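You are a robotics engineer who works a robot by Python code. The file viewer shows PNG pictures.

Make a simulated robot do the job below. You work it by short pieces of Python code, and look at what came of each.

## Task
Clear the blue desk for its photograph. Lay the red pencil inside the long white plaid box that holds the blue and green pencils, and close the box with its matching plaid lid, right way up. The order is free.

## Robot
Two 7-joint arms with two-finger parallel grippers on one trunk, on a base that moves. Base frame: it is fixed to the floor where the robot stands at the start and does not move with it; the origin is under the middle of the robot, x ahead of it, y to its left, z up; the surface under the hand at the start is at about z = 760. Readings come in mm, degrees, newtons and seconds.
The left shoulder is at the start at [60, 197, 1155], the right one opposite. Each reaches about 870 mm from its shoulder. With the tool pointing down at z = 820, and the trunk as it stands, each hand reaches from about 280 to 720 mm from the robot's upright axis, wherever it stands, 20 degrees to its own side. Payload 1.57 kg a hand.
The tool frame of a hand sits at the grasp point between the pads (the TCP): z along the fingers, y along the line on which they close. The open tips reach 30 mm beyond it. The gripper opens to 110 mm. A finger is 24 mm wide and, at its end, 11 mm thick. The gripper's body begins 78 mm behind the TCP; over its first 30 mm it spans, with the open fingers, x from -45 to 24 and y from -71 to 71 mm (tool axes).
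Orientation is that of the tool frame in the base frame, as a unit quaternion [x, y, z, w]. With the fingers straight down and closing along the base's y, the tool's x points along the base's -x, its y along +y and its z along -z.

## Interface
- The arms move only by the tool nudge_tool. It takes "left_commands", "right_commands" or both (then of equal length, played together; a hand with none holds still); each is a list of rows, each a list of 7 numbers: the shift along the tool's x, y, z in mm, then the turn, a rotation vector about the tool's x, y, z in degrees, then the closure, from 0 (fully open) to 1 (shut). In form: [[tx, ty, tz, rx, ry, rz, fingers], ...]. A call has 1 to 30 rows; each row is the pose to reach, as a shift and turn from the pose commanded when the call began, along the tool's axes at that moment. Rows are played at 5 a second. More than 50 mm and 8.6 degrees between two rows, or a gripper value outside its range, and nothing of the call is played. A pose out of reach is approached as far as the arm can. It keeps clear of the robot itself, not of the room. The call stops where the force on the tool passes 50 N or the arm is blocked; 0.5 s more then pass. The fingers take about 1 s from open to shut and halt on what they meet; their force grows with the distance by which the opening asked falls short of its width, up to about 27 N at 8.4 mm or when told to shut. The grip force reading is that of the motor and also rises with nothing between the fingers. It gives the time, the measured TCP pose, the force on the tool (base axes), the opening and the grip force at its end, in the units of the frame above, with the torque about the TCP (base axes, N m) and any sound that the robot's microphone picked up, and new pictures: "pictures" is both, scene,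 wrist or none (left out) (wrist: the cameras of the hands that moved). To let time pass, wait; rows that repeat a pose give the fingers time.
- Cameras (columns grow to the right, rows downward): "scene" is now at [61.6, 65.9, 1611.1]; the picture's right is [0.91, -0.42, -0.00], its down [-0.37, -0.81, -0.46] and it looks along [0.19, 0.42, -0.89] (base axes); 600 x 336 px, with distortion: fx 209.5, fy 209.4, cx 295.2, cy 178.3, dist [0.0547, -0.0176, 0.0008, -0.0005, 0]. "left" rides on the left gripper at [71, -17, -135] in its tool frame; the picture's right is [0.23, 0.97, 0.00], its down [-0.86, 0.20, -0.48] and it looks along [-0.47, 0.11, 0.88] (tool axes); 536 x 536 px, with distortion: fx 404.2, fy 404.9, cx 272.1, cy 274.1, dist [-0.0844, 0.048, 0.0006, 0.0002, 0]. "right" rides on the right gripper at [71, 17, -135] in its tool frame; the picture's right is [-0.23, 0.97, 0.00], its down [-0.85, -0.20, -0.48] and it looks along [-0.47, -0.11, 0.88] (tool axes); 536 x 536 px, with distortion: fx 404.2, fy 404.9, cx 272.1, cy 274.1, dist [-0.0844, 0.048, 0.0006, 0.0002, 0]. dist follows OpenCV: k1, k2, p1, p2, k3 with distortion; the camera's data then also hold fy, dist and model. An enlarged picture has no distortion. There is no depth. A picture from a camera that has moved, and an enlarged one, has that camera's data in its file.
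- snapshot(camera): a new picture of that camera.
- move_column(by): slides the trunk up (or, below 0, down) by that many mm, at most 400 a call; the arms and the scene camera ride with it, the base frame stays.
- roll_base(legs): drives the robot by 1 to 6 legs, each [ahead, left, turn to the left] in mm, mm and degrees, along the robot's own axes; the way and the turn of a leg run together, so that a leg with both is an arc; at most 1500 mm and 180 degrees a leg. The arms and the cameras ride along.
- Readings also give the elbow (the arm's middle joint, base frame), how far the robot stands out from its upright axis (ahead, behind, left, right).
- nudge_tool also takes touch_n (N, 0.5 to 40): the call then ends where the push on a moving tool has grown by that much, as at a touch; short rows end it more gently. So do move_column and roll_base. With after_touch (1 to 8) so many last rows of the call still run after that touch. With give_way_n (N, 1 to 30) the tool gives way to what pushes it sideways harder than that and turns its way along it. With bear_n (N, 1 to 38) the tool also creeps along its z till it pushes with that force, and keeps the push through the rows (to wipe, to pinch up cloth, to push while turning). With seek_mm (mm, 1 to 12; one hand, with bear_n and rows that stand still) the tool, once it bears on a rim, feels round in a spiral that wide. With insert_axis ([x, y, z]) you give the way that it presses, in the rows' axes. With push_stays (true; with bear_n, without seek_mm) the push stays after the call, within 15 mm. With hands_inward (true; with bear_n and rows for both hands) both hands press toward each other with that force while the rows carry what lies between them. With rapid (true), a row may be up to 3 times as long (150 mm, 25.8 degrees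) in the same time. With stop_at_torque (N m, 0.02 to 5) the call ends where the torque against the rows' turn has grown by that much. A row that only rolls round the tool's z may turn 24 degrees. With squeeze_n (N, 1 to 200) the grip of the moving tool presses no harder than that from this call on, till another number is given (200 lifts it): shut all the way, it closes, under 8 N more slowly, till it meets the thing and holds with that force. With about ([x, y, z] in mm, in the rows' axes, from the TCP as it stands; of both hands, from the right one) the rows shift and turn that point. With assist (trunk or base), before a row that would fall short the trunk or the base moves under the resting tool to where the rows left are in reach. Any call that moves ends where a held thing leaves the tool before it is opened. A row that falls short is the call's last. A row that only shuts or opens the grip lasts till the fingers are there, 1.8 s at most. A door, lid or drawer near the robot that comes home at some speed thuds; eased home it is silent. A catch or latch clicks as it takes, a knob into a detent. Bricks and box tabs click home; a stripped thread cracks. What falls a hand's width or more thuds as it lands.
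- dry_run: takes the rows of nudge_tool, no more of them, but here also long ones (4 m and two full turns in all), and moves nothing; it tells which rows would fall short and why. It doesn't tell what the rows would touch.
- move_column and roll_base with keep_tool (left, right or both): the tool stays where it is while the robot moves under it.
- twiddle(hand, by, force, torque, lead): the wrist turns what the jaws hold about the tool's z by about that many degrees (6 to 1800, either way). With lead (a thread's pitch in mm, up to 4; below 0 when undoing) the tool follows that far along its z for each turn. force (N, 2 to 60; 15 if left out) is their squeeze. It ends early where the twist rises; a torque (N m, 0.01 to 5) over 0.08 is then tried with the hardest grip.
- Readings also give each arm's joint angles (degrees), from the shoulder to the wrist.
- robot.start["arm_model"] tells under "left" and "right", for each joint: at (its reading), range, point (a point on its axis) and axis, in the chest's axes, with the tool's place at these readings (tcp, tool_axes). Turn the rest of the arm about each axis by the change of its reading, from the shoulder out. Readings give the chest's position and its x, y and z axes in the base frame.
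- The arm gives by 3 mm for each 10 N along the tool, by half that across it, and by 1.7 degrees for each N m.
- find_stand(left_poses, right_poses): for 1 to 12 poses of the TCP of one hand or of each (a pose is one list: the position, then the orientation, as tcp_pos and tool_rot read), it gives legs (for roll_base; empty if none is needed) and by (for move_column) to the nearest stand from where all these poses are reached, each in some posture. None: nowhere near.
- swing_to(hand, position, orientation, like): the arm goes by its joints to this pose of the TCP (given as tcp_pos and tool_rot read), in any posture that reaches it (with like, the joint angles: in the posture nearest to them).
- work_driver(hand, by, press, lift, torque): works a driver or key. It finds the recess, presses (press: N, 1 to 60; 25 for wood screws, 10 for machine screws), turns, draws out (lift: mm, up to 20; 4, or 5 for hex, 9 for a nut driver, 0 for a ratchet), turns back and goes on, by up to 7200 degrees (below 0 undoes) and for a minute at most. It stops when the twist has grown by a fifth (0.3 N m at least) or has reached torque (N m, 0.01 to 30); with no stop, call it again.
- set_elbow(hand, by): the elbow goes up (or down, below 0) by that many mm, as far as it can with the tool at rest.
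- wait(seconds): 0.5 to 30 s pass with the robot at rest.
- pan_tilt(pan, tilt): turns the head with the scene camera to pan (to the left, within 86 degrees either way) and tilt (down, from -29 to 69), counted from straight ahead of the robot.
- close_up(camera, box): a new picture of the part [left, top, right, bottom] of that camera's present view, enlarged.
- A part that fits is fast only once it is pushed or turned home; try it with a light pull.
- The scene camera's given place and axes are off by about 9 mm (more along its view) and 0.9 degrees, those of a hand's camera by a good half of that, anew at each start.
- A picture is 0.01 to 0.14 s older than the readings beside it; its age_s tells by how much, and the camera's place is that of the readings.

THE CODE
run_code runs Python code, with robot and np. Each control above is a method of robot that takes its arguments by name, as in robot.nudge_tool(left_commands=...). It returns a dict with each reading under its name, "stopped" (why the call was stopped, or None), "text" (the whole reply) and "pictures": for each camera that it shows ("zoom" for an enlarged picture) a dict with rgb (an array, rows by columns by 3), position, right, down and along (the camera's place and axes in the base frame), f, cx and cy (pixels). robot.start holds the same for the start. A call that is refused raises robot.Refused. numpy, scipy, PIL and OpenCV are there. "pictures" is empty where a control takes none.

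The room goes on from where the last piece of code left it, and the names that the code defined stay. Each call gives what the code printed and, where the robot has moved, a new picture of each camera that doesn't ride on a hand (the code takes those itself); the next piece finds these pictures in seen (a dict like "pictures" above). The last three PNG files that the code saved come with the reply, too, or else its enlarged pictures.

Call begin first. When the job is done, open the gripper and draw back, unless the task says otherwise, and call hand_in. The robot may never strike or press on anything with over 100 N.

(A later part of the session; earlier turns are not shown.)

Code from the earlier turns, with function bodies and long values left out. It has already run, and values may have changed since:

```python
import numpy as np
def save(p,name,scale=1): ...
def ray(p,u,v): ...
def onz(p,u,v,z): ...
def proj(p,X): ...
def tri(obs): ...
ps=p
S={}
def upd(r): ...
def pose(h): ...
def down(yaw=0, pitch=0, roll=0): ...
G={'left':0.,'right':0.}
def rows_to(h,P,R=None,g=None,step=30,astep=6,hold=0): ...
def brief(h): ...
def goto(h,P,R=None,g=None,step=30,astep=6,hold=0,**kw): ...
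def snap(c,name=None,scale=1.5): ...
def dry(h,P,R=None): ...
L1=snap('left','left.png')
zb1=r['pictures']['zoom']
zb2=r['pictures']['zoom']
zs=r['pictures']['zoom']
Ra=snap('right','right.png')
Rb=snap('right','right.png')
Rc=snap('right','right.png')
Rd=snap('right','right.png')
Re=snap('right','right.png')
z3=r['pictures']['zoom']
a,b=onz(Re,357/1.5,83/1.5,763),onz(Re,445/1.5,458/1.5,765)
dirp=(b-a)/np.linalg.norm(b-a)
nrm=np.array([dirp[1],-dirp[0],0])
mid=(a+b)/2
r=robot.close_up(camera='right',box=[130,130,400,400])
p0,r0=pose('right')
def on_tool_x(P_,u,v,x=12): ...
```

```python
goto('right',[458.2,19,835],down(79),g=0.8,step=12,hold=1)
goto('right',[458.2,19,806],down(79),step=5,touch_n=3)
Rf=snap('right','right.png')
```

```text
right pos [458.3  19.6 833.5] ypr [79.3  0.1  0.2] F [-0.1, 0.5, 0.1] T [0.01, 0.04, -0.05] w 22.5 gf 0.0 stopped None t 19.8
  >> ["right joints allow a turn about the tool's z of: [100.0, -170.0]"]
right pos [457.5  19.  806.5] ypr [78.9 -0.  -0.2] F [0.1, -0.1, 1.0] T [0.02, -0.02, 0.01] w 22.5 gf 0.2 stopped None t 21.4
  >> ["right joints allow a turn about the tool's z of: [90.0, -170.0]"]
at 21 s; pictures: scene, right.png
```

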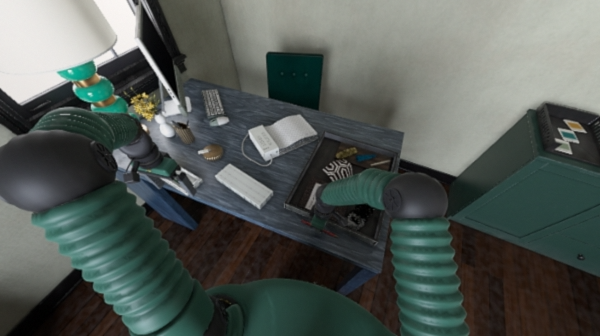

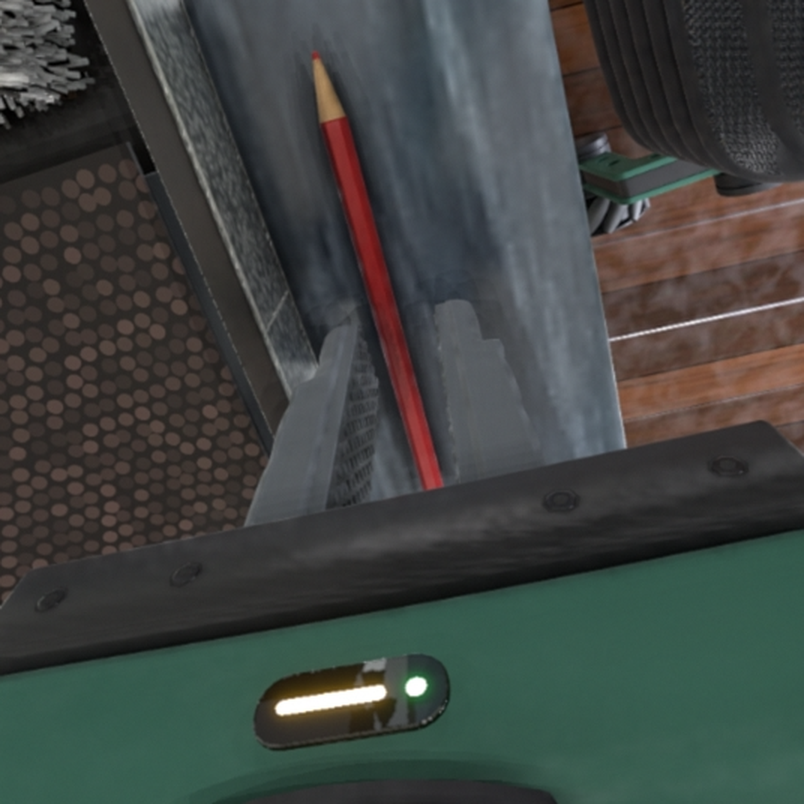

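```python
goto('right',[458.2,19,791.3],down(79),step=3,touch_n=3,hold=1)
Rg=snap('right','right.png')
```

```text
right pos [458.4  19.  790.8] ypr [78.9  0.1 -0.2] F [0.3, 0.1, -0.2] T [-0.01, 0.03, 0.0] w 22.5 gf 0.0 stopped None t 23.0
  >> ["right joints allow a turn about the tool's z of: [90.0, -170.0]"]
at 23 s; pictures: scene, right.png
```

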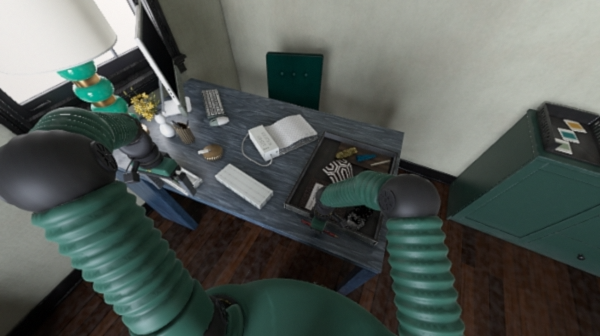

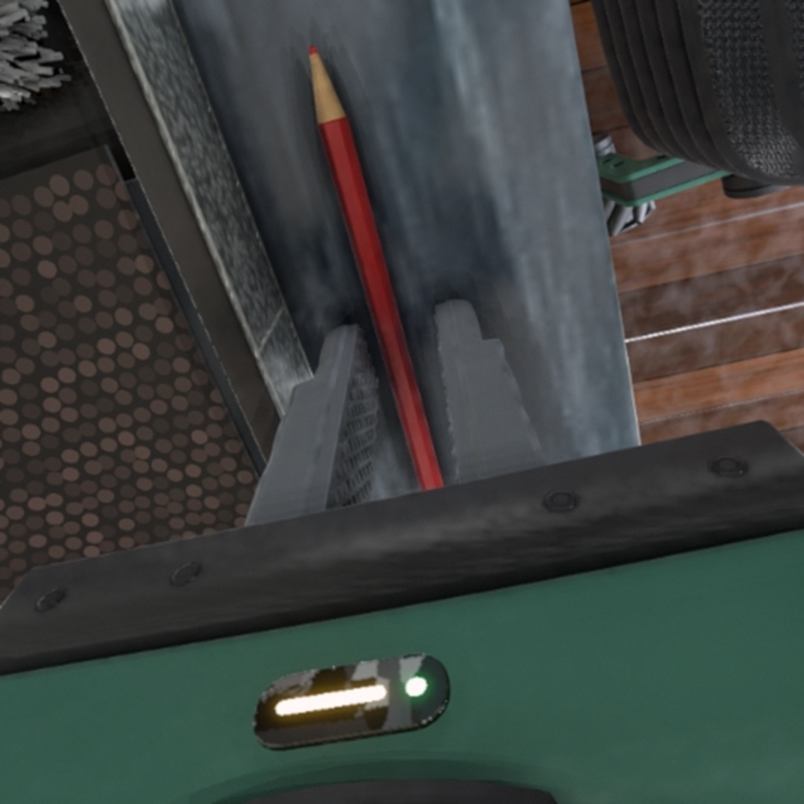

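```python
def grip(h,g,n=2,**kw):
    r=upd(robot.nudge_tool(**{h+'_commands':[[0,0,0,0,0,0,g]]*n},**kw)); G[h]=g; brief(h); return r
grip('right',1.0,n=3,squeeze_n=12)
if S['right_width']>3:
    goto('right',[457,19,830],down(79),step=8)
    goto('right',[445,30,930],down(79),step=20)
Rh=snap('right','right.png')
```

```text
right pos [458.6  19.2 790.8] ypr [78.9 -0.3  0. ] F [0.7, -0.8, 1.1] T [0.06, -0.05, 0.01] w 7.1 gf 21.3 stopped None t 24.6
right pos [455.9  17.2 830.4] ypr [78.9 -0.2  0. ] F [0.4, 0.5, -0.1] T [0.01, -0.01, 0.01] w 7.1 gf 21.2 stopped None t 26.0
  >> ["right joints allow a turn about the tool's z of: [100.0, -170.0]"]
right pos [446.6  32.  930.6] ypr [78.8  0.4 -0.3] F [-0.8, -0.7, -0.5] T [-0.03, 0.05, 0.02] w 7.1 gf 21.6 stopped None t 27.6
  >> ["right joints allow a turn about the tool's z of: [100.0, -170.0]"]
at 28 s; pictures: scene, right.png
```

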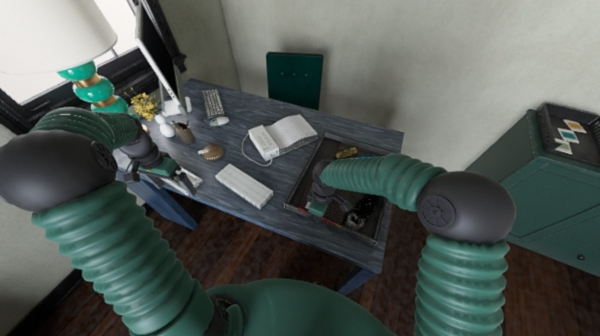

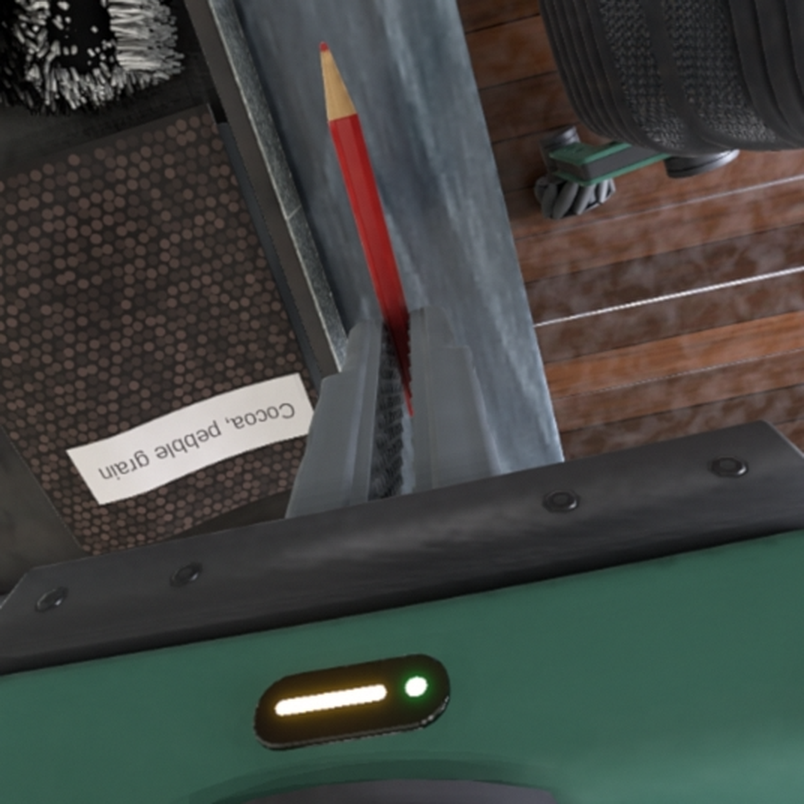

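```python
goto('right',[420,-40,980],down(79),step=20)
goto('left',[380,330,1020],down(0),step=30)
r=upd(robot.pan_tilt(pan=80,tilt=50)); sl=r['pictures']['scene']; save(sl,'scene.png',2)
```

```text
right pos [419.4 -40.9 978.3] ypr [79.4 -0.1  0.2] F [-0.9, 1.1, 0.5] T [-0.01, 0.01, -0.03] w 7.1 gf 21.1 stopped None t 29.1
  >> ["right joints allow a turn about the tool's z of: [180.0, -170.0]"]
left pos [ 380.   332.1 1021.4] ypr [0.1 0.2 0.1] F [-0.3, 0.0, 0.0] T [0.02, -0.01, -0.02] w 109.9 gf 0.0 stopped None t 31.4
  >> ["left joints allow a turn about the tool's z of: [160.0, -200.0]"]
at 33 s; pictures: scene, scene.png
```

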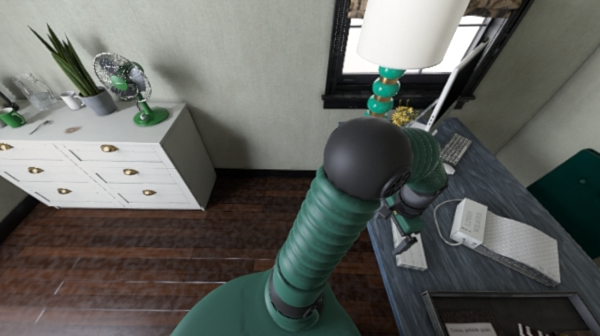

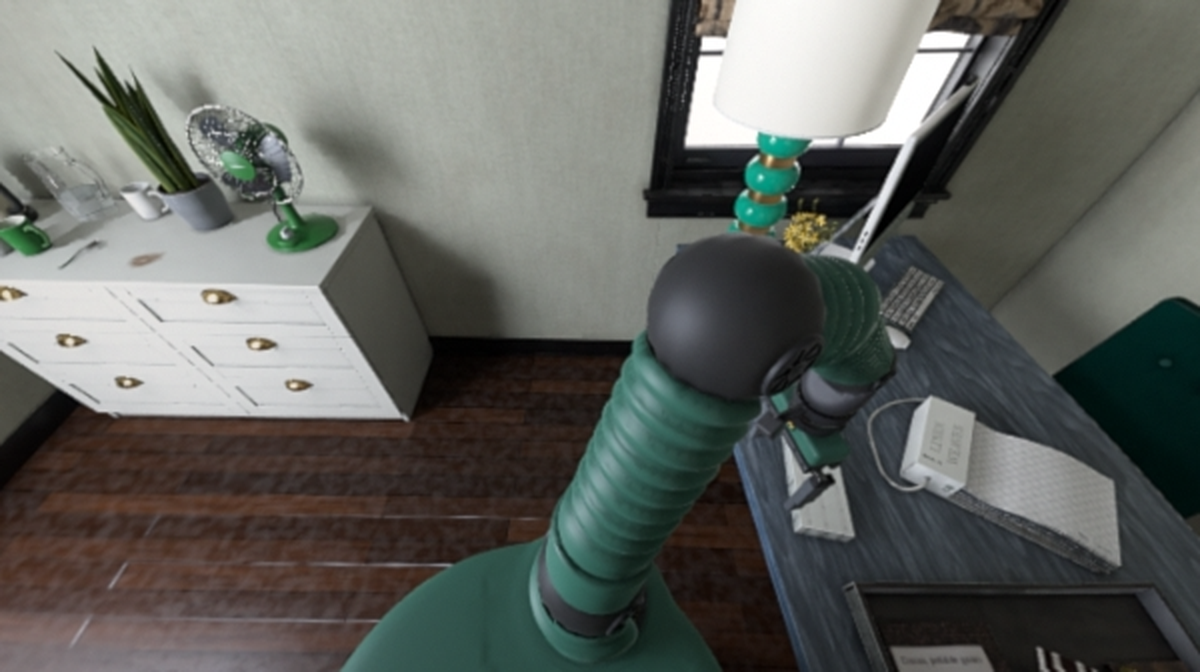

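```python
s0=robot.start['pictures']['scene']
print('bead',tri([(ps,187/2,178/2),(sl,772/2,175/2)]))
print('dresser',onz(sl,408/2,420/2,0),'wall',onz(sl,600/2,355/2,0))
for z in (1100,1200,1300,1400): print(z,[onz(sl,u/2,v/2,z).round() for u,v in [(714,100),(800,138),(885,120)]], [onz(ps,u/2,v/2,z).round() for u,v in [(233,80),(150,130),(20,146)]])
print(onz(sl,680/2,244/2,760))
# box corners (neck top) from left pic and scene zoom
print(tri([(zb1,316/1.5,128/1.5),(zs,445/2,413/2)]),tri([(zb1,101/1.5,543/1.5),(zs,556/2,307/2)]),tri([(zb2,693/1.5,460/1.5),(zs,149/2,207/2)]))
print(robot.find_stand(right_poses=[[560,740,800,*down(73).as_quat()],[560,420,800,*down(70).as_quat()]])['text'])
```

```text
bead (array([ 672.68495475, 1022.03171699, 1103.69622168]), [1.4116370160311817, 1.4116370160308744])
dresser [-583.29450557 1208.89923186    0.        ] wall [ 332.03573265 1431.33559481    0.        ]
1100 [array([ 710., 1525., 1100.]), array([ 846., 1211., 1100.]), array([1141., 1269., 1100.])] [array([1068., 1246., 1100.]), array([ 806., 1246., 1100.]), array([ 679., 1468., 1100.])]
1200 [array([ 585., 1254., 1200.]), array([ 695.,  999., 1200.]), array([ 935., 1046., 1200.])] [array([ 884., 1011., 1200.]), array([ 672., 1011., 1200.]), array([ 569., 1191., 1200.])]
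1300 [array([ 460.,  982., 1300.]), array([ 545.,  787., 1300.]), array([ 729.,  823., 1300.])] [array([ 700.,  777., 1300.]), array([ 539.,  777., 1300.]), array([ 460.,  913., 1300.])]
1400 [array([ 335.,  711., 1400.]), array([ 394.,  574., 1400.]), array([ 522.,  600., 1400.])] [array([ 516.,  542., 1400.]), array([ 405.,  542., 1400.]), array([ 351.,  636., 1400.])]
[ 567.4800138  1250.38726555  760.        ]
(array([468.45286997, 638.90970055, 782.92055242]), [0.9339705914169689, 0.9339705914169717]) (array([553.13950916, 613.67511076, 783.98635369]), [0.7601743527132153, 0.7601743527129957]) (array([548.44180738, 894.10289878, 793.97916902]), [0.6284110265921381, 0.6284110265920363])
legs: [[225.0, 525.0, 0.0]]
by: -100.0
at 33 s; pictures: scene
```

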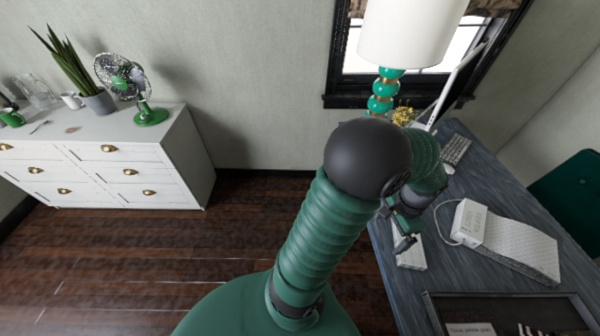

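```python
goto('left',[320,290,1020],down(0),step=30)
upd(robot.pan_tilt(pan=5,tilt=62))
r=upd(robot.roll_base(legs=[[0,0,-9],[-15,630,0]])); print(r['text'])
sc=r['pictures']['scene']; save(sc,'scene.png',2)
```

```text
left pos [ 319.4  288.2 1018.7] ypr [0.  0.1 0.2] F [0.4, -0.1, 0.3] T [-0.04, -0.02, 0.01] w 109.9 gf 0.1 stopped None t 34.3
  >> ["left joints allow a turn about the tool's z of: [150.0, -190.0]"]
clock: 41.0
left_tcp_pos: [446.2, 864.9, 1016.4]
left_tool_rot: [0.079, 0.997, -0.002, -0.001]
left_wrist_force: [-0.4, -0.2, 0.1]
left_ft_torque: [-0.02, 0.01, 0.04]
left_width: 109.9
left_finger_force: 0.1
left_joint angles: [26.9, 0.9, 7.3, 136.8, 0.0, 42.3, -19.5]
left_elbow: [213.5, 817.6, 1467.1]
right_tcp_pos: [492.4, 522.5, 979.5]
right_tool_rot: [-0.577, 0.817, 0.0, -0.003]
right_wrist_force: [0.3, 0.5, 0.2]
right_ft_torque: [0.0, 0.03, 0.0]
right_width: 7.1
right_finger_force: 21.6
right_joint angles: [2.9, 26.9, 31.7, 113.9, -19.6, 44.8, -39.3]
right_elbow: [281.4, 403.8, 1418.7]
trunk travel left (down, up): [-652.0, 338.0]
robot x, y, heading: [83.3, 627.4, -9.0]
stands out: [480.0, 331.0, 364.0, 307.0]
chest position: [86.1, 629.2, 1156.3]
chest axes: [[0.9875, -0.1574, -0.0015], [0.1574, 0.9875, -0.0037], [0.002, 0.0034, 1.0]]
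head pan, tilt: [5.0, 61.9]
at 41 s; pictures: scene, scene.png
```

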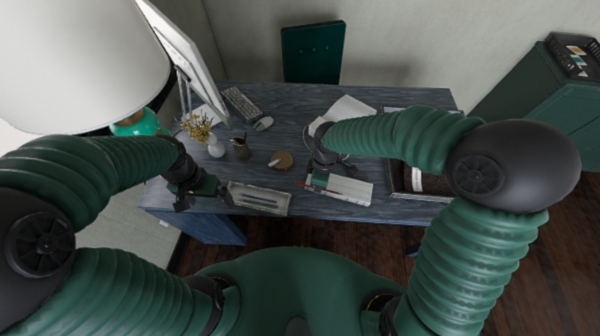

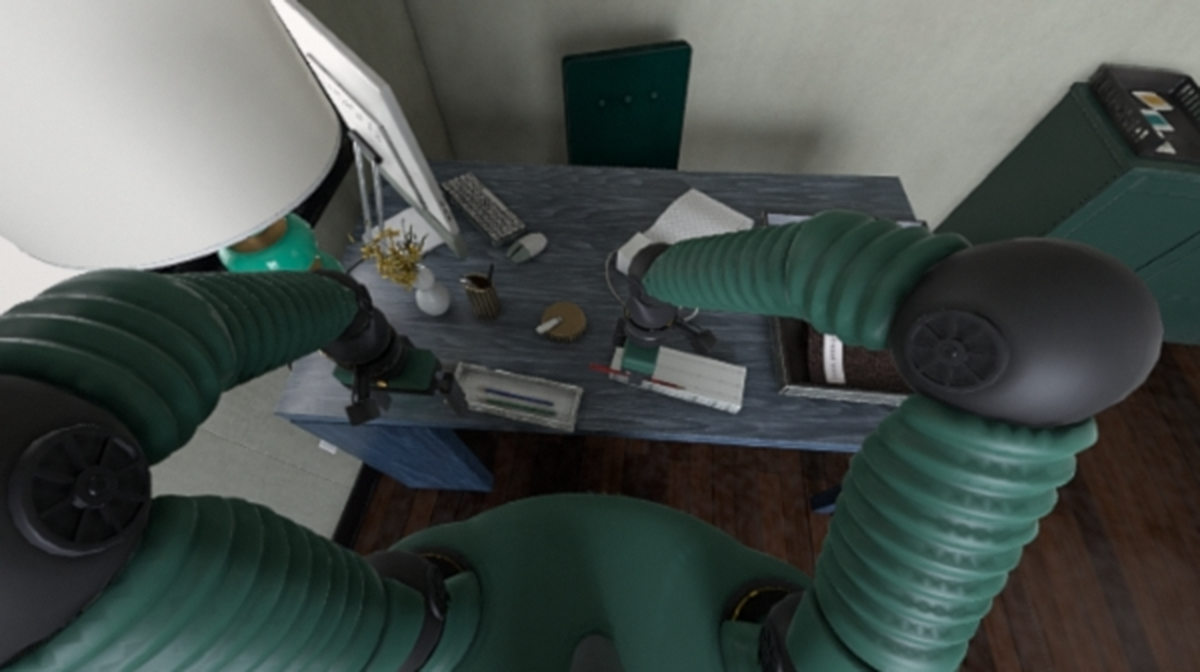

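```python
print([onz(sc,u/2,v/2,1200).round() for u,v in [(340,130),(300,205),(220,250),(100,268),(0,235)]])
goto('left',[370,900,1000],down(-9),step=30)
r=robot.close_up(camera='scene',box=[215,150,385,245]); zs2=r['pictures']['zoom']; save(zs2,'z3.png',2)
goto('right',[545,715,960],down(72.6),step=25,hold=2)
B1=snap('right','right.png')
```

```text
[array([ 820.,  954., 1200.]), array([ 663.,  976., 1200.]), array([ 589., 1053., 1200.]), array([ 568., 1182., 1200.]), array([ 631., 1331., 1200.])]
left pos [ 388.7  889.  1005.4] ypr [-9.2 -0.  -0.2] F [-0.5, 0.2, 1.0] T [-0.01, 0.02, -0.01] w 109.9 gf 0.1 stopped None t 42.0
  >> ['left hand out of reach, approached as far as the arm can: row 3 (row 3: joint 4 at its end (1 is at the shoulder); short by 20.0 mm and 0.0 degrees)', "left joints allow a turn about the tool's z of: [140.0, -200.0]"]
right pos [544.2 716.6 960. ] ypr [72.4 -0.   0.3] F [-0.7, 0.1, 0.4] T [0.01, -0.02, -0.02] w 7.1 gf 21.5 stopped None t 44.8
  >> ["right joints allow a turn about the tool's z of: [10.0, -170.0]"]
at 45 s; pictures: scene, z3.png, right.png
```

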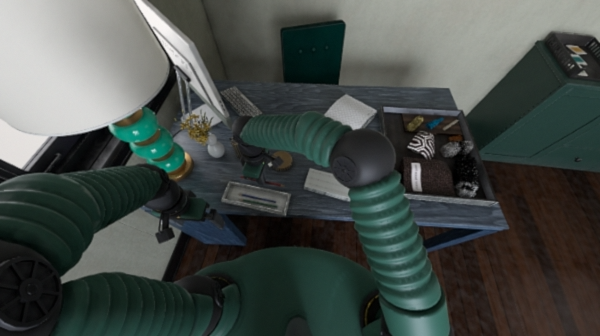

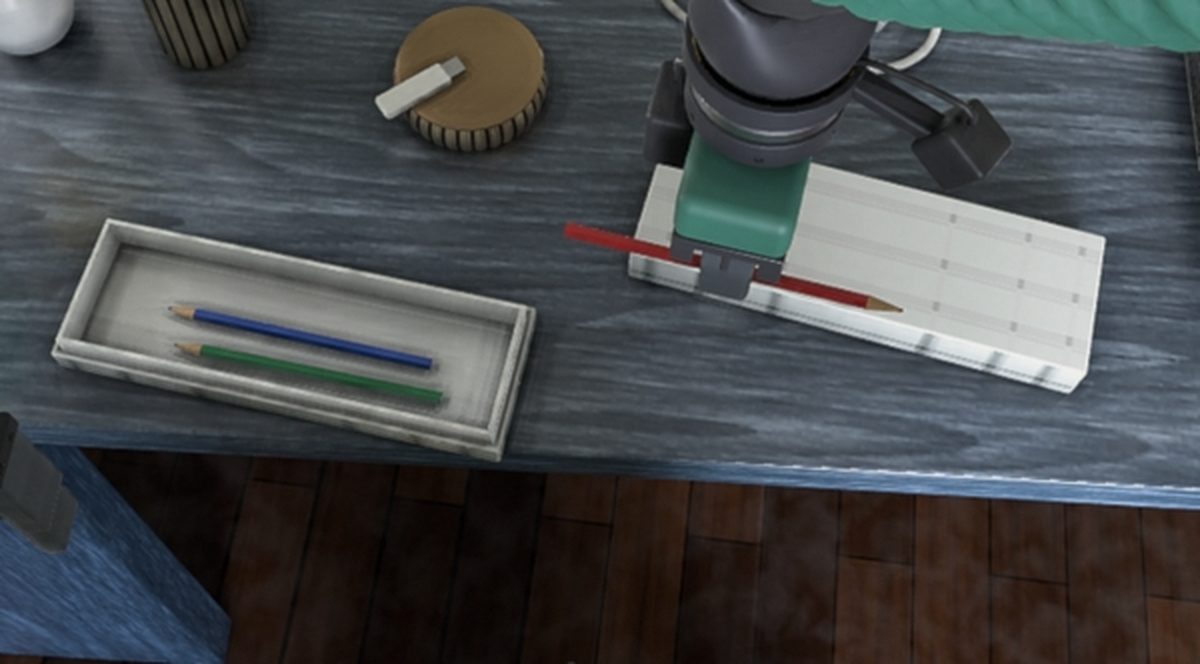

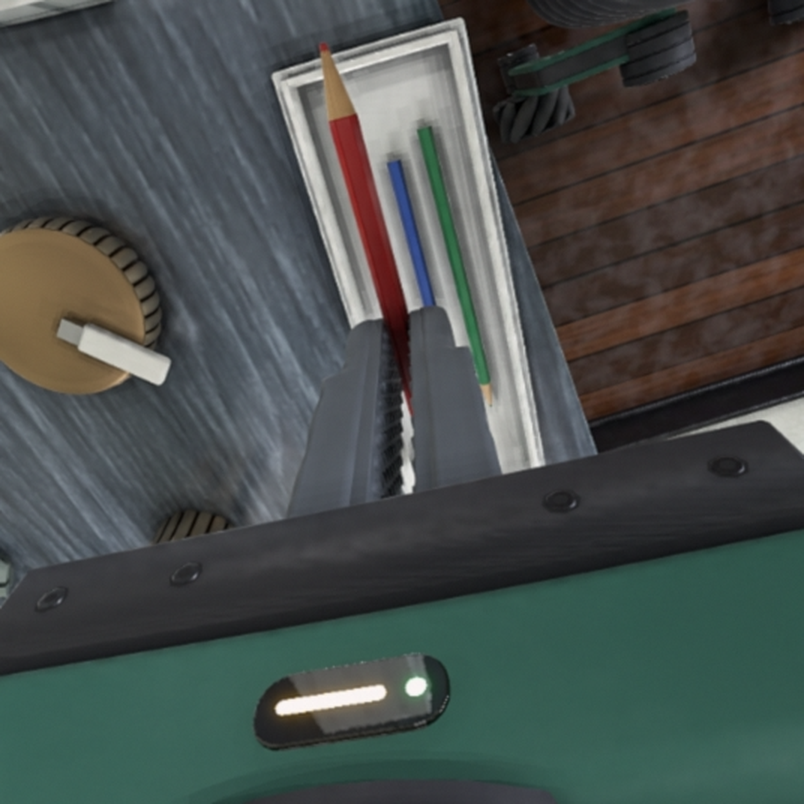

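```python
print(S['right_joint angles'])
r=robot.close_up(camera='right',box=[170,0,330,160]); B1z=r['pictures']['zoom']; save(B1z,'z1.png',1.5)
for nm,uv,z in [('far-right neck top outer',(281,80),787),('near-right neck',(457,27),787),('far wall inner',(360,325),787),('blue end',(394,158),767),('blue mid',(429,305),767),('green end',(425,125),767),('green tip',(491,406),767),('near neck',(535,465),787)]:
    print(nm,onz(B1,uv[0]/1.5,uv[1]/1.5,z).round(1))
for nm,uv,z in [('far-right neck top outer',(529,306),787),('near-right neck',(497,440),787),('far-left',(107,219),787),('near-left',(57,340),787),('blue end',(432,363),767),('blue tip',(168,310),767),('green end',(441,397),767),('green tip',(175,346),767)]:
    print(nm,onz(zs2,uv[0]/2,uv[1]/2,z).round(1))
```

```text
[-25.5, 48.6, 28.7, 79.2, -24.7, 58.4, -22.6]
far-right neck top outer [553.7 619.6 787. ]
near-right neck [475.2 642.2 787. ]
far wall inner [586.7 737.5 787. ]
blue end [528.5 676.2 767. ]
blue mid [552.1 753.  767. ]
green end [507.3 670.8 767. ]
green tip [551.4 828.3 767. ]
near neck [544.  867.7 787. ]
far-right neck top outer [552.3 612.4 787. ]
near-right neck [468.2 636.1 787. ]
far-left [631.1 875.1 787. ]
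near-left [550.2 899.1 787. ]
blue end [527.2 674.2 767. ]
blue tip [574.5 838.4 767. ]
green end [504.6 669.3 767. ]
green tip [549.7 832.7 767. ]
at 45 s; pictures: z1.png
```

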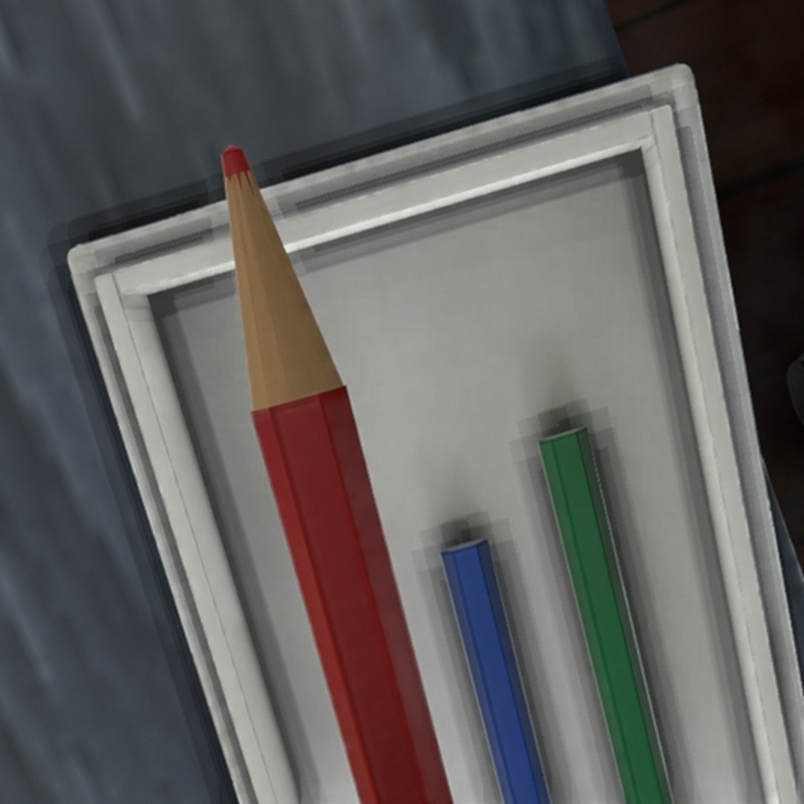

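```python
goto('right',[571,757,880],down(73.5),step=20,hold=2)
B2=snap('right')
goto('right',[571.5,757,832],down(73.5),step=10,hold=2)
B3=snap('right','right.png')
r=robot.close_up(camera='right',box=[150,0,400,280]); B3z=r['pictures']['zoom']; save(B3z,'z1.png',1.5)
r=robot.close_up(camera='scene',box=[215,165,305,225]); zs3=r['pictures']['zoom']; save(zs3,'z3.png',2)
```

```text
right pos [571.1 757.3 880.9] ypr [73.3  0.2 -0.4] F [0.2, 0.7, -0.4] T [0.02, 0.02, 0.0] w 7.1 gf 21.5 stopped None t 46.4
  >> ["right joints allow a turn about the tool's z of: [0.0, -160.0]"]
right pos [569.8 756.9 832.1] ypr [73.9 -0.1  0.1] F [-0.2, 0.3, 0.8] T [-0.05, 0.05, -0.05] w 7.1 gf 21.0 stopped None t 47.9
  >> ["right joints allow a turn about the tool's z of: [10.0, -160.0]"]
at 48 s; pictures: scene, right.png, z1.png, z3.png
```

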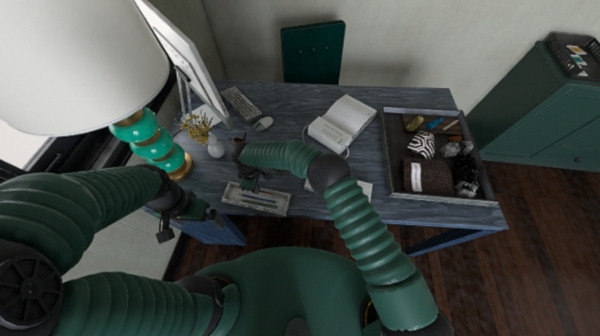

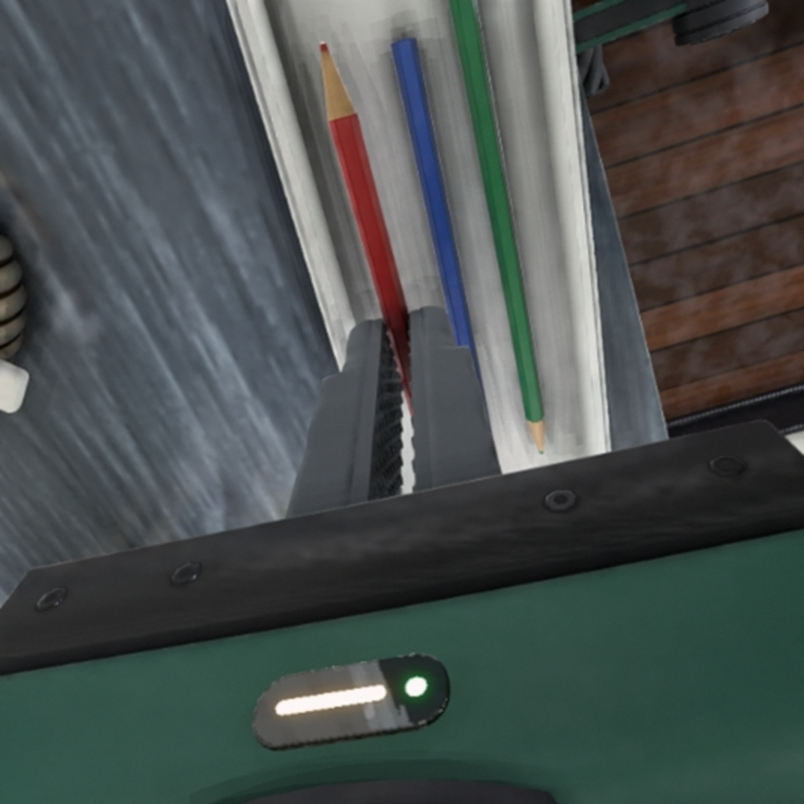

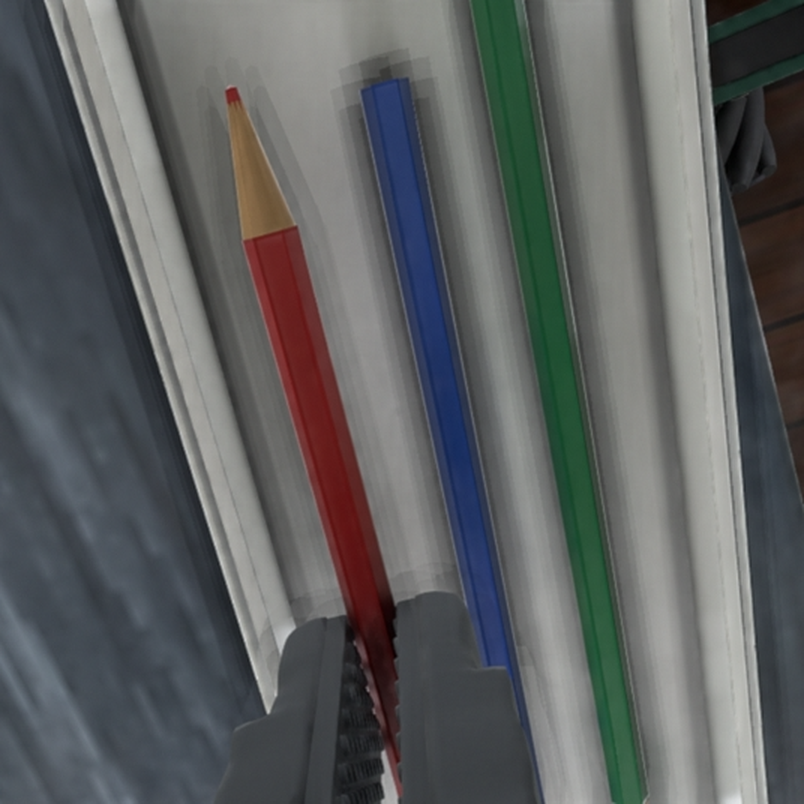

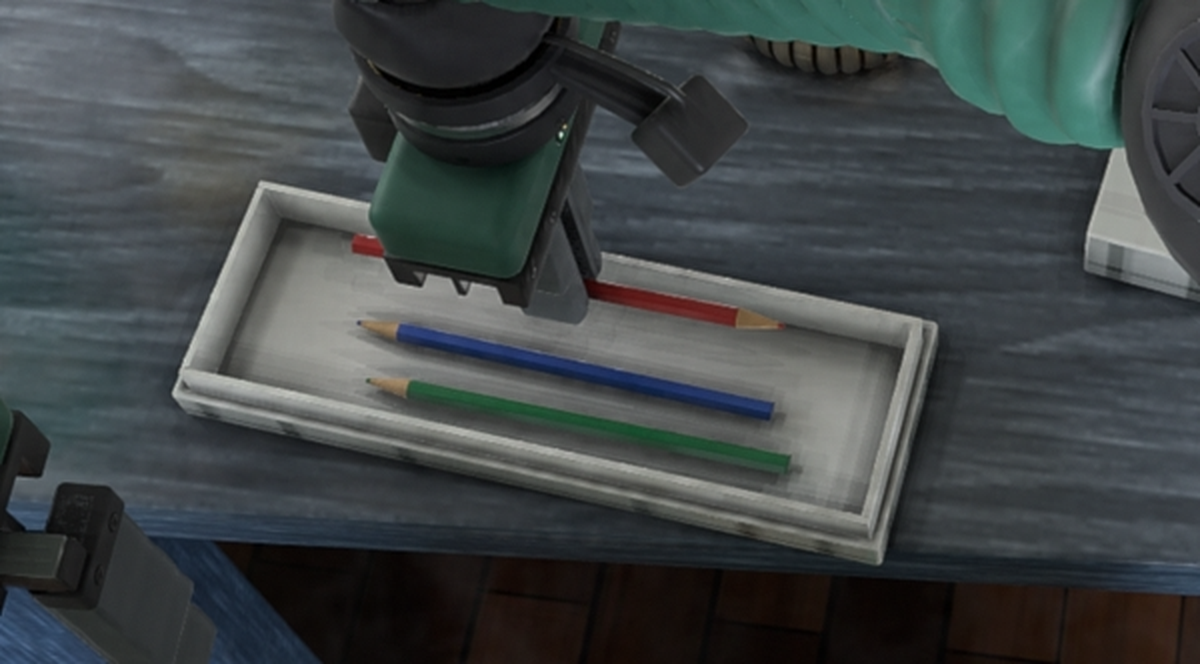

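```python
p0,r0=pose('right')
def T(X): return r0.inv().apply(X-p0).round(1)
def ontz(P_,u,v,tz):
    o,d=ray(P_,u,v); o=r0.inv().apply(o-p0); d=r0.inv().apply(d); return (o+d*(tz-o[2])/d[2]).round(1)
for dz in (0,8):
  print('dz',dz)
  for nm,uv,tz in [('red tip',(232,88),26.8),('red cone L',(244,240),26.8),('red cone R',(298,227),26.8),('red L',(345,610),26.8),('red R',(394,600),26.8),('far finger out',(283,645),28),('near finger out',(463,600),28),
     ('blue L',(361,90),832-767),('blue R',(409,79),832-767),('blue L2',(458,590),832-767),('wall inner top',(92,5),832-787),('wall inner top2',(275,645),832-787),('wall outer top',(65,5),832-787),('wall foot',(122,5),832-763),('wall foot2',(290,625),832-763)]:
    print(nm,ontz(B3z,uv[0]/1.5,uv[1]/1.5,tz+dz))
```

```text
dz 0
red tip [86.9 -1.1 26.8]
red cone L [70.7 -4.5 26.8]
red cone R [70.5  2.7 26.8]
red L [19.4 -4.2 26.8]
red R [19.2  3.3 26.8]
far finger out [ 15.7 -15.   28. ]
near finger out [16.5 13.3 28. ]
blue L [85.5 13.6 65. ]
blue R [85.2 21.  65. ]
blue L2 [ 5.5 12.2 65. ]
wall inner top [101.5 -18.2  45. ]
wall inner top2 [  9.9 -19.6  45. ]
wall outer top [102.3 -21.7  45. ]
wall foot [104.2 -18.5  69. ]
wall foot2 [  4.6 -20.4  69. ]
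dz 8
red tip [87.6 -2.  34.8]
red cone L [70.5 -5.5 34.8]
red cone R [70.4  2.  34.8]
red L [16.7 -5.2 34.8]
red R [16.5  2.7 34.8]
far finger out [ 12.8 -16.5  36. ]
near finger out [13.7 13.2 36. ]
blue L [85.9 13.6 73. ]
blue R [85.7 21.2 73. ]
blue L2 [ 2.8 12.1 73. ]
wall inner top [102.8 -19.8  53. ]
wall inner top2 [  7.  -21.2  53. ]
wall outer top [103.6 -23.4  53. ]
wall foot [105.4 -19.8  77. ]
wall foot2 [  1.9 -21.9  77. ]
at 48 s; pictures: none, as the robot has not moved
```

```python
goto('right',[572.5,756.1,824],down(73.1),step=4,hold=2)
goto('right',[572.5,756.1,808],down(73.1),step=2,touch_n=2,hold=1)
r=robot.close_up(camera='right',box=[150,0,400,280]); B4z=r['pictures']['zoom']; save(B4z,'z1.png',1.5)
```

```text
right pos [573.  756.2 822.3] ypr [72.8  0.1  0.1] F [-0.4, -0.1, -0.2] T [-0.01, -0.01, -0.01] w 7.1 gf 21.1 stopped None t 49.0
  >> ["right joints allow a turn about the tool's z of: [0.0, -160.0]"]
right pos [572.9 756.2 809.7] ypr [73.4 -0.2  0.3] F [-1.0, 0.5, 0.3] T [0.0, -0.01, 0.0] w 7.1 gf 21.0 stopped None t 51.0
  >> ["right joints allow a turn about the tool's z of: [0.0, -160.0]"]
at 51 s; pictures: scene, z1.png
```

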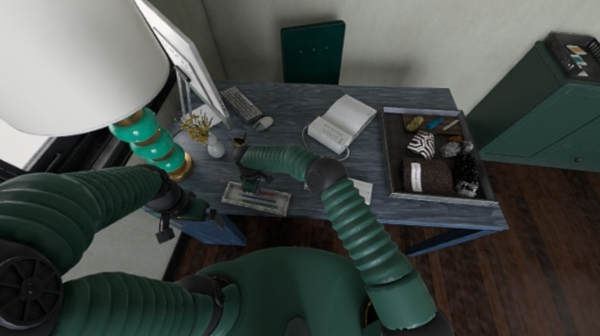

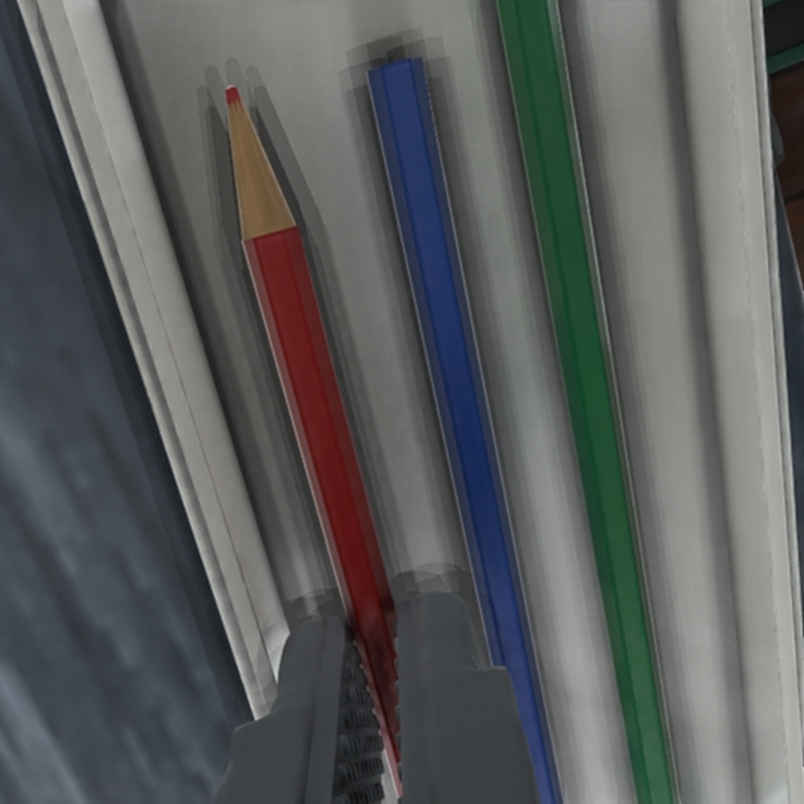

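```python
goto('right',[572.5,756.1,790],down(73.1),step=1.5,touch_n=2,hold=1)
r=robot.close_up(camera='right',box=[150,0,400,280]); B5z=r['pictures']['zoom']; save(B5z,'z1.png',1.5)
```

```text
right pos [573.  756.5 795.2] ypr [73.3 -0.1 -0.2] F [0.4, 0.6, 1.4] T [0.07, -0.03, -0.02] w 7.1 gf 21.3 stopped stopped in row 13 (right hand): the force on the tool changed by as much as was asked; the commanded pose now lies on the row's line, as far along as the tool got t 54.1
  >> ["right joints allow a turn about the tool's z of: [0.0, -160.0]", "stopped in row 13 (right hand): the force on the tool changed by as much as was asked; the commanded pose now lies on the row's line, as far along as the tool got"]
at 54 s; pictures: scene, z1.png
```

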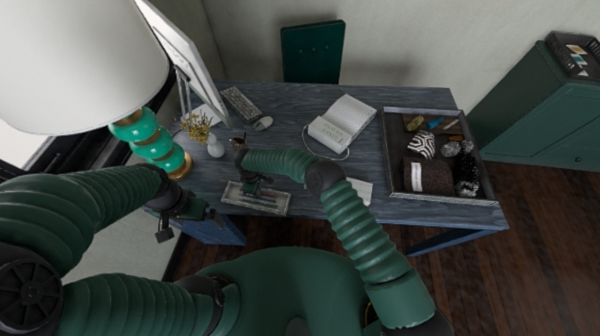

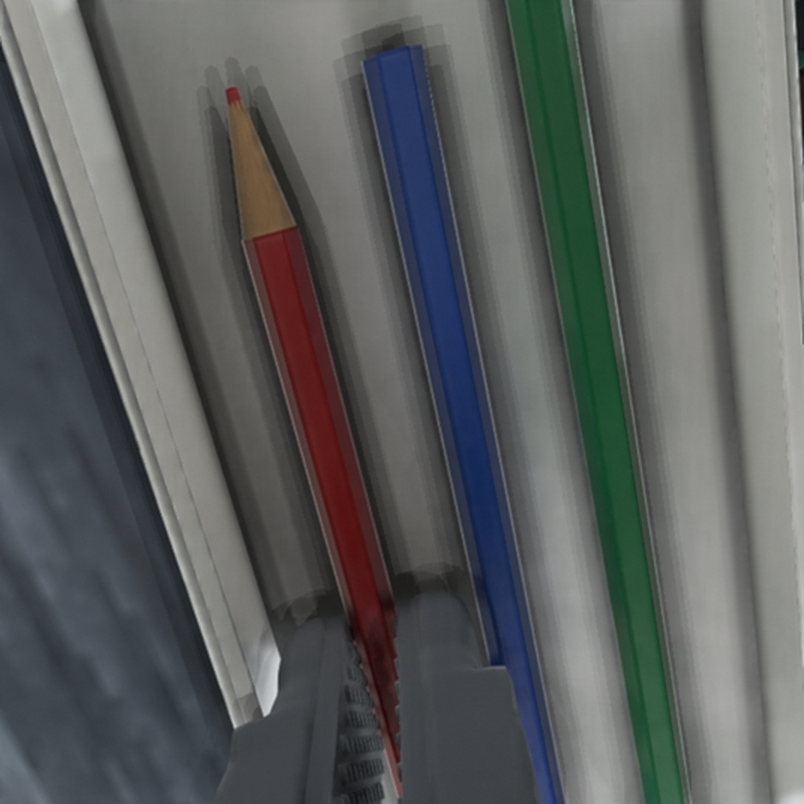

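```python
grip('right',0.9,n=2)
goto('right',[572.6,756.3,835],down(73.1),step=4,touch_n=4)
goto('right',[560,740,930],down(73.1),step=20,hold=2)
B6=snap('right','right.png')
```

```text
right pos [573.2 755.6 795.4] ypr [73.4 -0.  -0.3] F [0.3, 0.0, -0.9] T [-0.02, 0.02, 0.01] w 11.0 gf 0.2 stopped None t 55.6
right pos [572.  756.8 834.1] ypr [73.   0.2  0.5] F [-0.1, 0.5, -0.3] T [0.03, 0.02, 0.0] w 11.0 gf 0.0 stopped None t 58.1
  >> ["right joints allow a turn about the tool's z of: [20.0, -160.0]"]
right pos [559.2 740.5 928.5] ypr [72.8  0.  -0.3] F [-0.6, 0.1, 0.4] T [0.02, 0.01, -0.03] w 11.0 gf 0.1 stopped None t 59.6
  >> ["right joints allow a turn about the tool's z of: [80.0, -170.0]"]
at 60 s; pictures: scene, right.png
```

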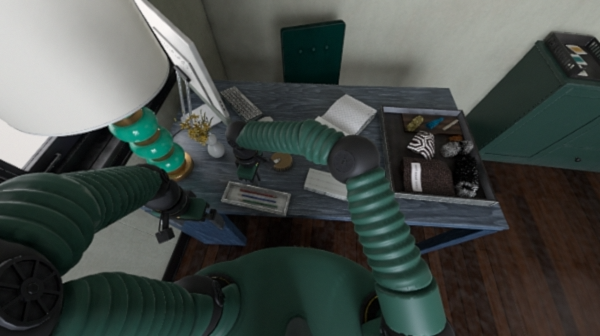

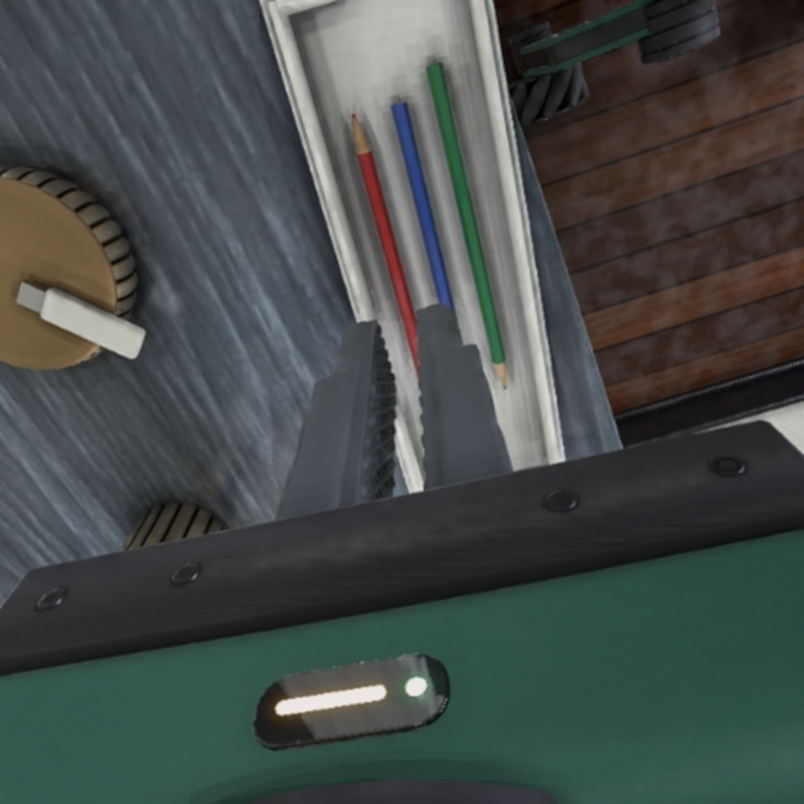

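```python
def ax(yaw): 
    a=np.radians(yaw); return np.array([np.cos(a),np.sin(a),0]),np.array([np.sin(a),-np.cos(a),0])  # along (to the left), across (away)
bc=np.array([553,761,0.]); ua,va=ax(73.3)
V={}
def zoom(c,box,name=None,scale=1.5):
    p=robot.close_up(camera=c,box=[int(b) for b in box])['pictures']['zoom']
    if name: save(p,name,scale)
    return p
def zoom_at(c,P_,X,half=45,name=None,scale=1.5):
    u,v=proj(P_,X)[0]; H,W=P_['rgb'].shape[:2]
    u=np.clip(u,half,W-half); v=np.clip(v,half,H-half)
    return zoom(c,[u-half,v-half,u+half,v+half],name,scale)
goto('right',bc-55*ua+[0,0,990],down(73.3),g=0,step=20,hold=3)
V['b1']=snap('right','v1.png')
V['b1z']=zoom('right',[110,0,430,320])
goto('right',bc-100*ua+[0,0,860],down(73.3),step=20,hold=3)
V['b2']=snap('right','v2.png')
V['b2z']=zoom('right',[130,20,400,290])
goto('right',bc+120*ua+[0,0,860],down(73.3),step=20,hold=3)
V['b3']=snap('right','v3.png')
V['b3z']=zoom('right',[130,50,400,320])
```

```text
right pos [538.4 707.4 991.8] ypr [73.2 -0.3  0. ] F [0.3, 0.0, -0.3] T [0.01, -0.03, -0.01] w 109.8 gf 0.2 stopped None t 61.1
  >> ["right joints allow a turn about the tool's z of: [120.0, -170.0]"]
right pos [522.9 664.2 858.7] ypr [73.5  0.1 -0.2] F [0.8, -0.8, 0.1] T [0.0, -0.02, 0.04] w 109.8 gf 0.0 stopped None t 63.2
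  >> ["right joints allow a turn about the tool's z of: [120.0, -170.0]"]
right pos [566.6 806.1 860.4] ypr [73.5  0.2 -0. ] F [0.7, 0.1, -0.7] T [0.01, -0.02, -0.03] w 109.8 gf 0.1 stopped None t 66.2
  >> ["right hand out of reach, approached as far as the arm can: row 9 (row 9: the arm would meet the robot's body; short by 19.0 mm and 0.0 degrees)", "right joints allow a turn about the tool's z of: [60.0, -160.0]"]
at 66 s; pictures: scene, v1.png, v2.png, v3.png
```

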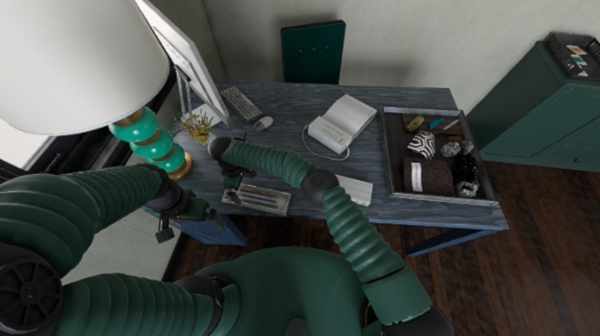

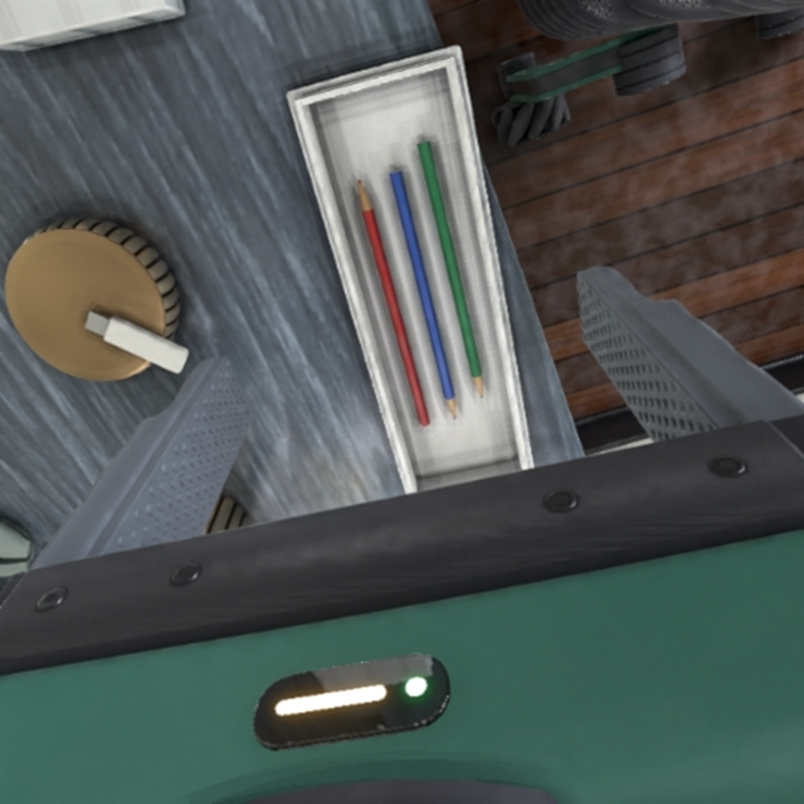

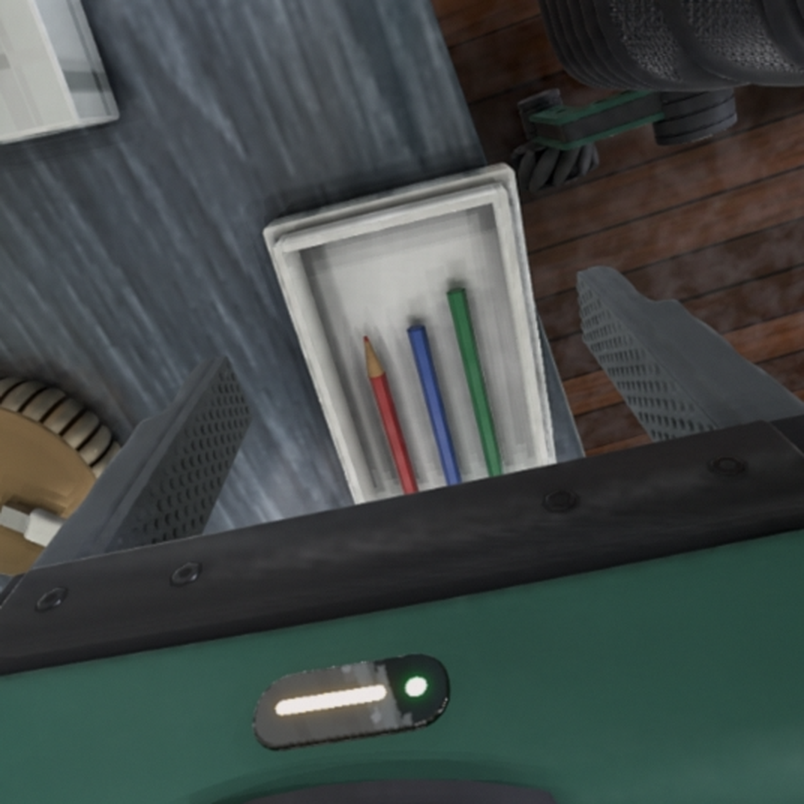

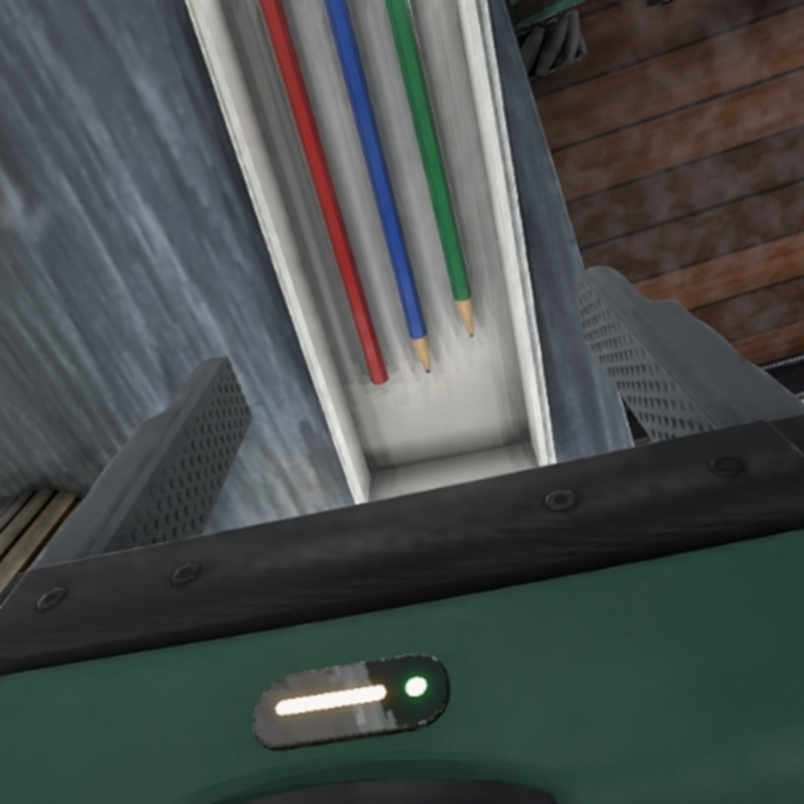

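```python
print('leg',onz(L1,552/1.5,210/1.5,0),onz(L1,541/1.5,232/1.5,0),onz(sc,492/2,490/2,0),onz(sc,412/2,488/2,0))
print('wheel',onz(V['b1'],495/1.5,125/1.5,50),onz(V['b2'],515/1.5,160/1.5,50))
print(S['robot x, y, heading'],S['stands out'],S['right_joint angles'])
goto('right',bc-20*ua+[0,0,1000],down(73.3),step=20,hold=3)
V['b4']=snap('right','v1.png')
V['b4z']=zoom('right',[110,0,430,320])
```

```text
leg [521.82232238 956.14392127   0.        ] [565.46403929 949.12140689   0.        ] [510.13746702 957.47586567   0.        ] [ 540.76033495 1249.84487551    0.        ]
wheel [406.88978377 766.46797445  50.        ] [400.31906882 759.26438578  50.        ]
[85.6, 624.5, -9.0] [521.0, 331.0, 380.0, 307.0] [-26.1, 89.2, 76.0, 48.0, -80.2, 80.2, -9.4]
right pos [546.6 741.3 999.7] ypr [73.5  0.   0. ] F [-0.1, 0.0, 0.0] T [-0.01, -0.02, -0.03] w 109.8 gf 0.0 stopped None t 68.6
  >> ["right joints allow a turn about the tool's z of: [180.0, -170.0]"]
at 69 s; pictures: scene, v1.png
```

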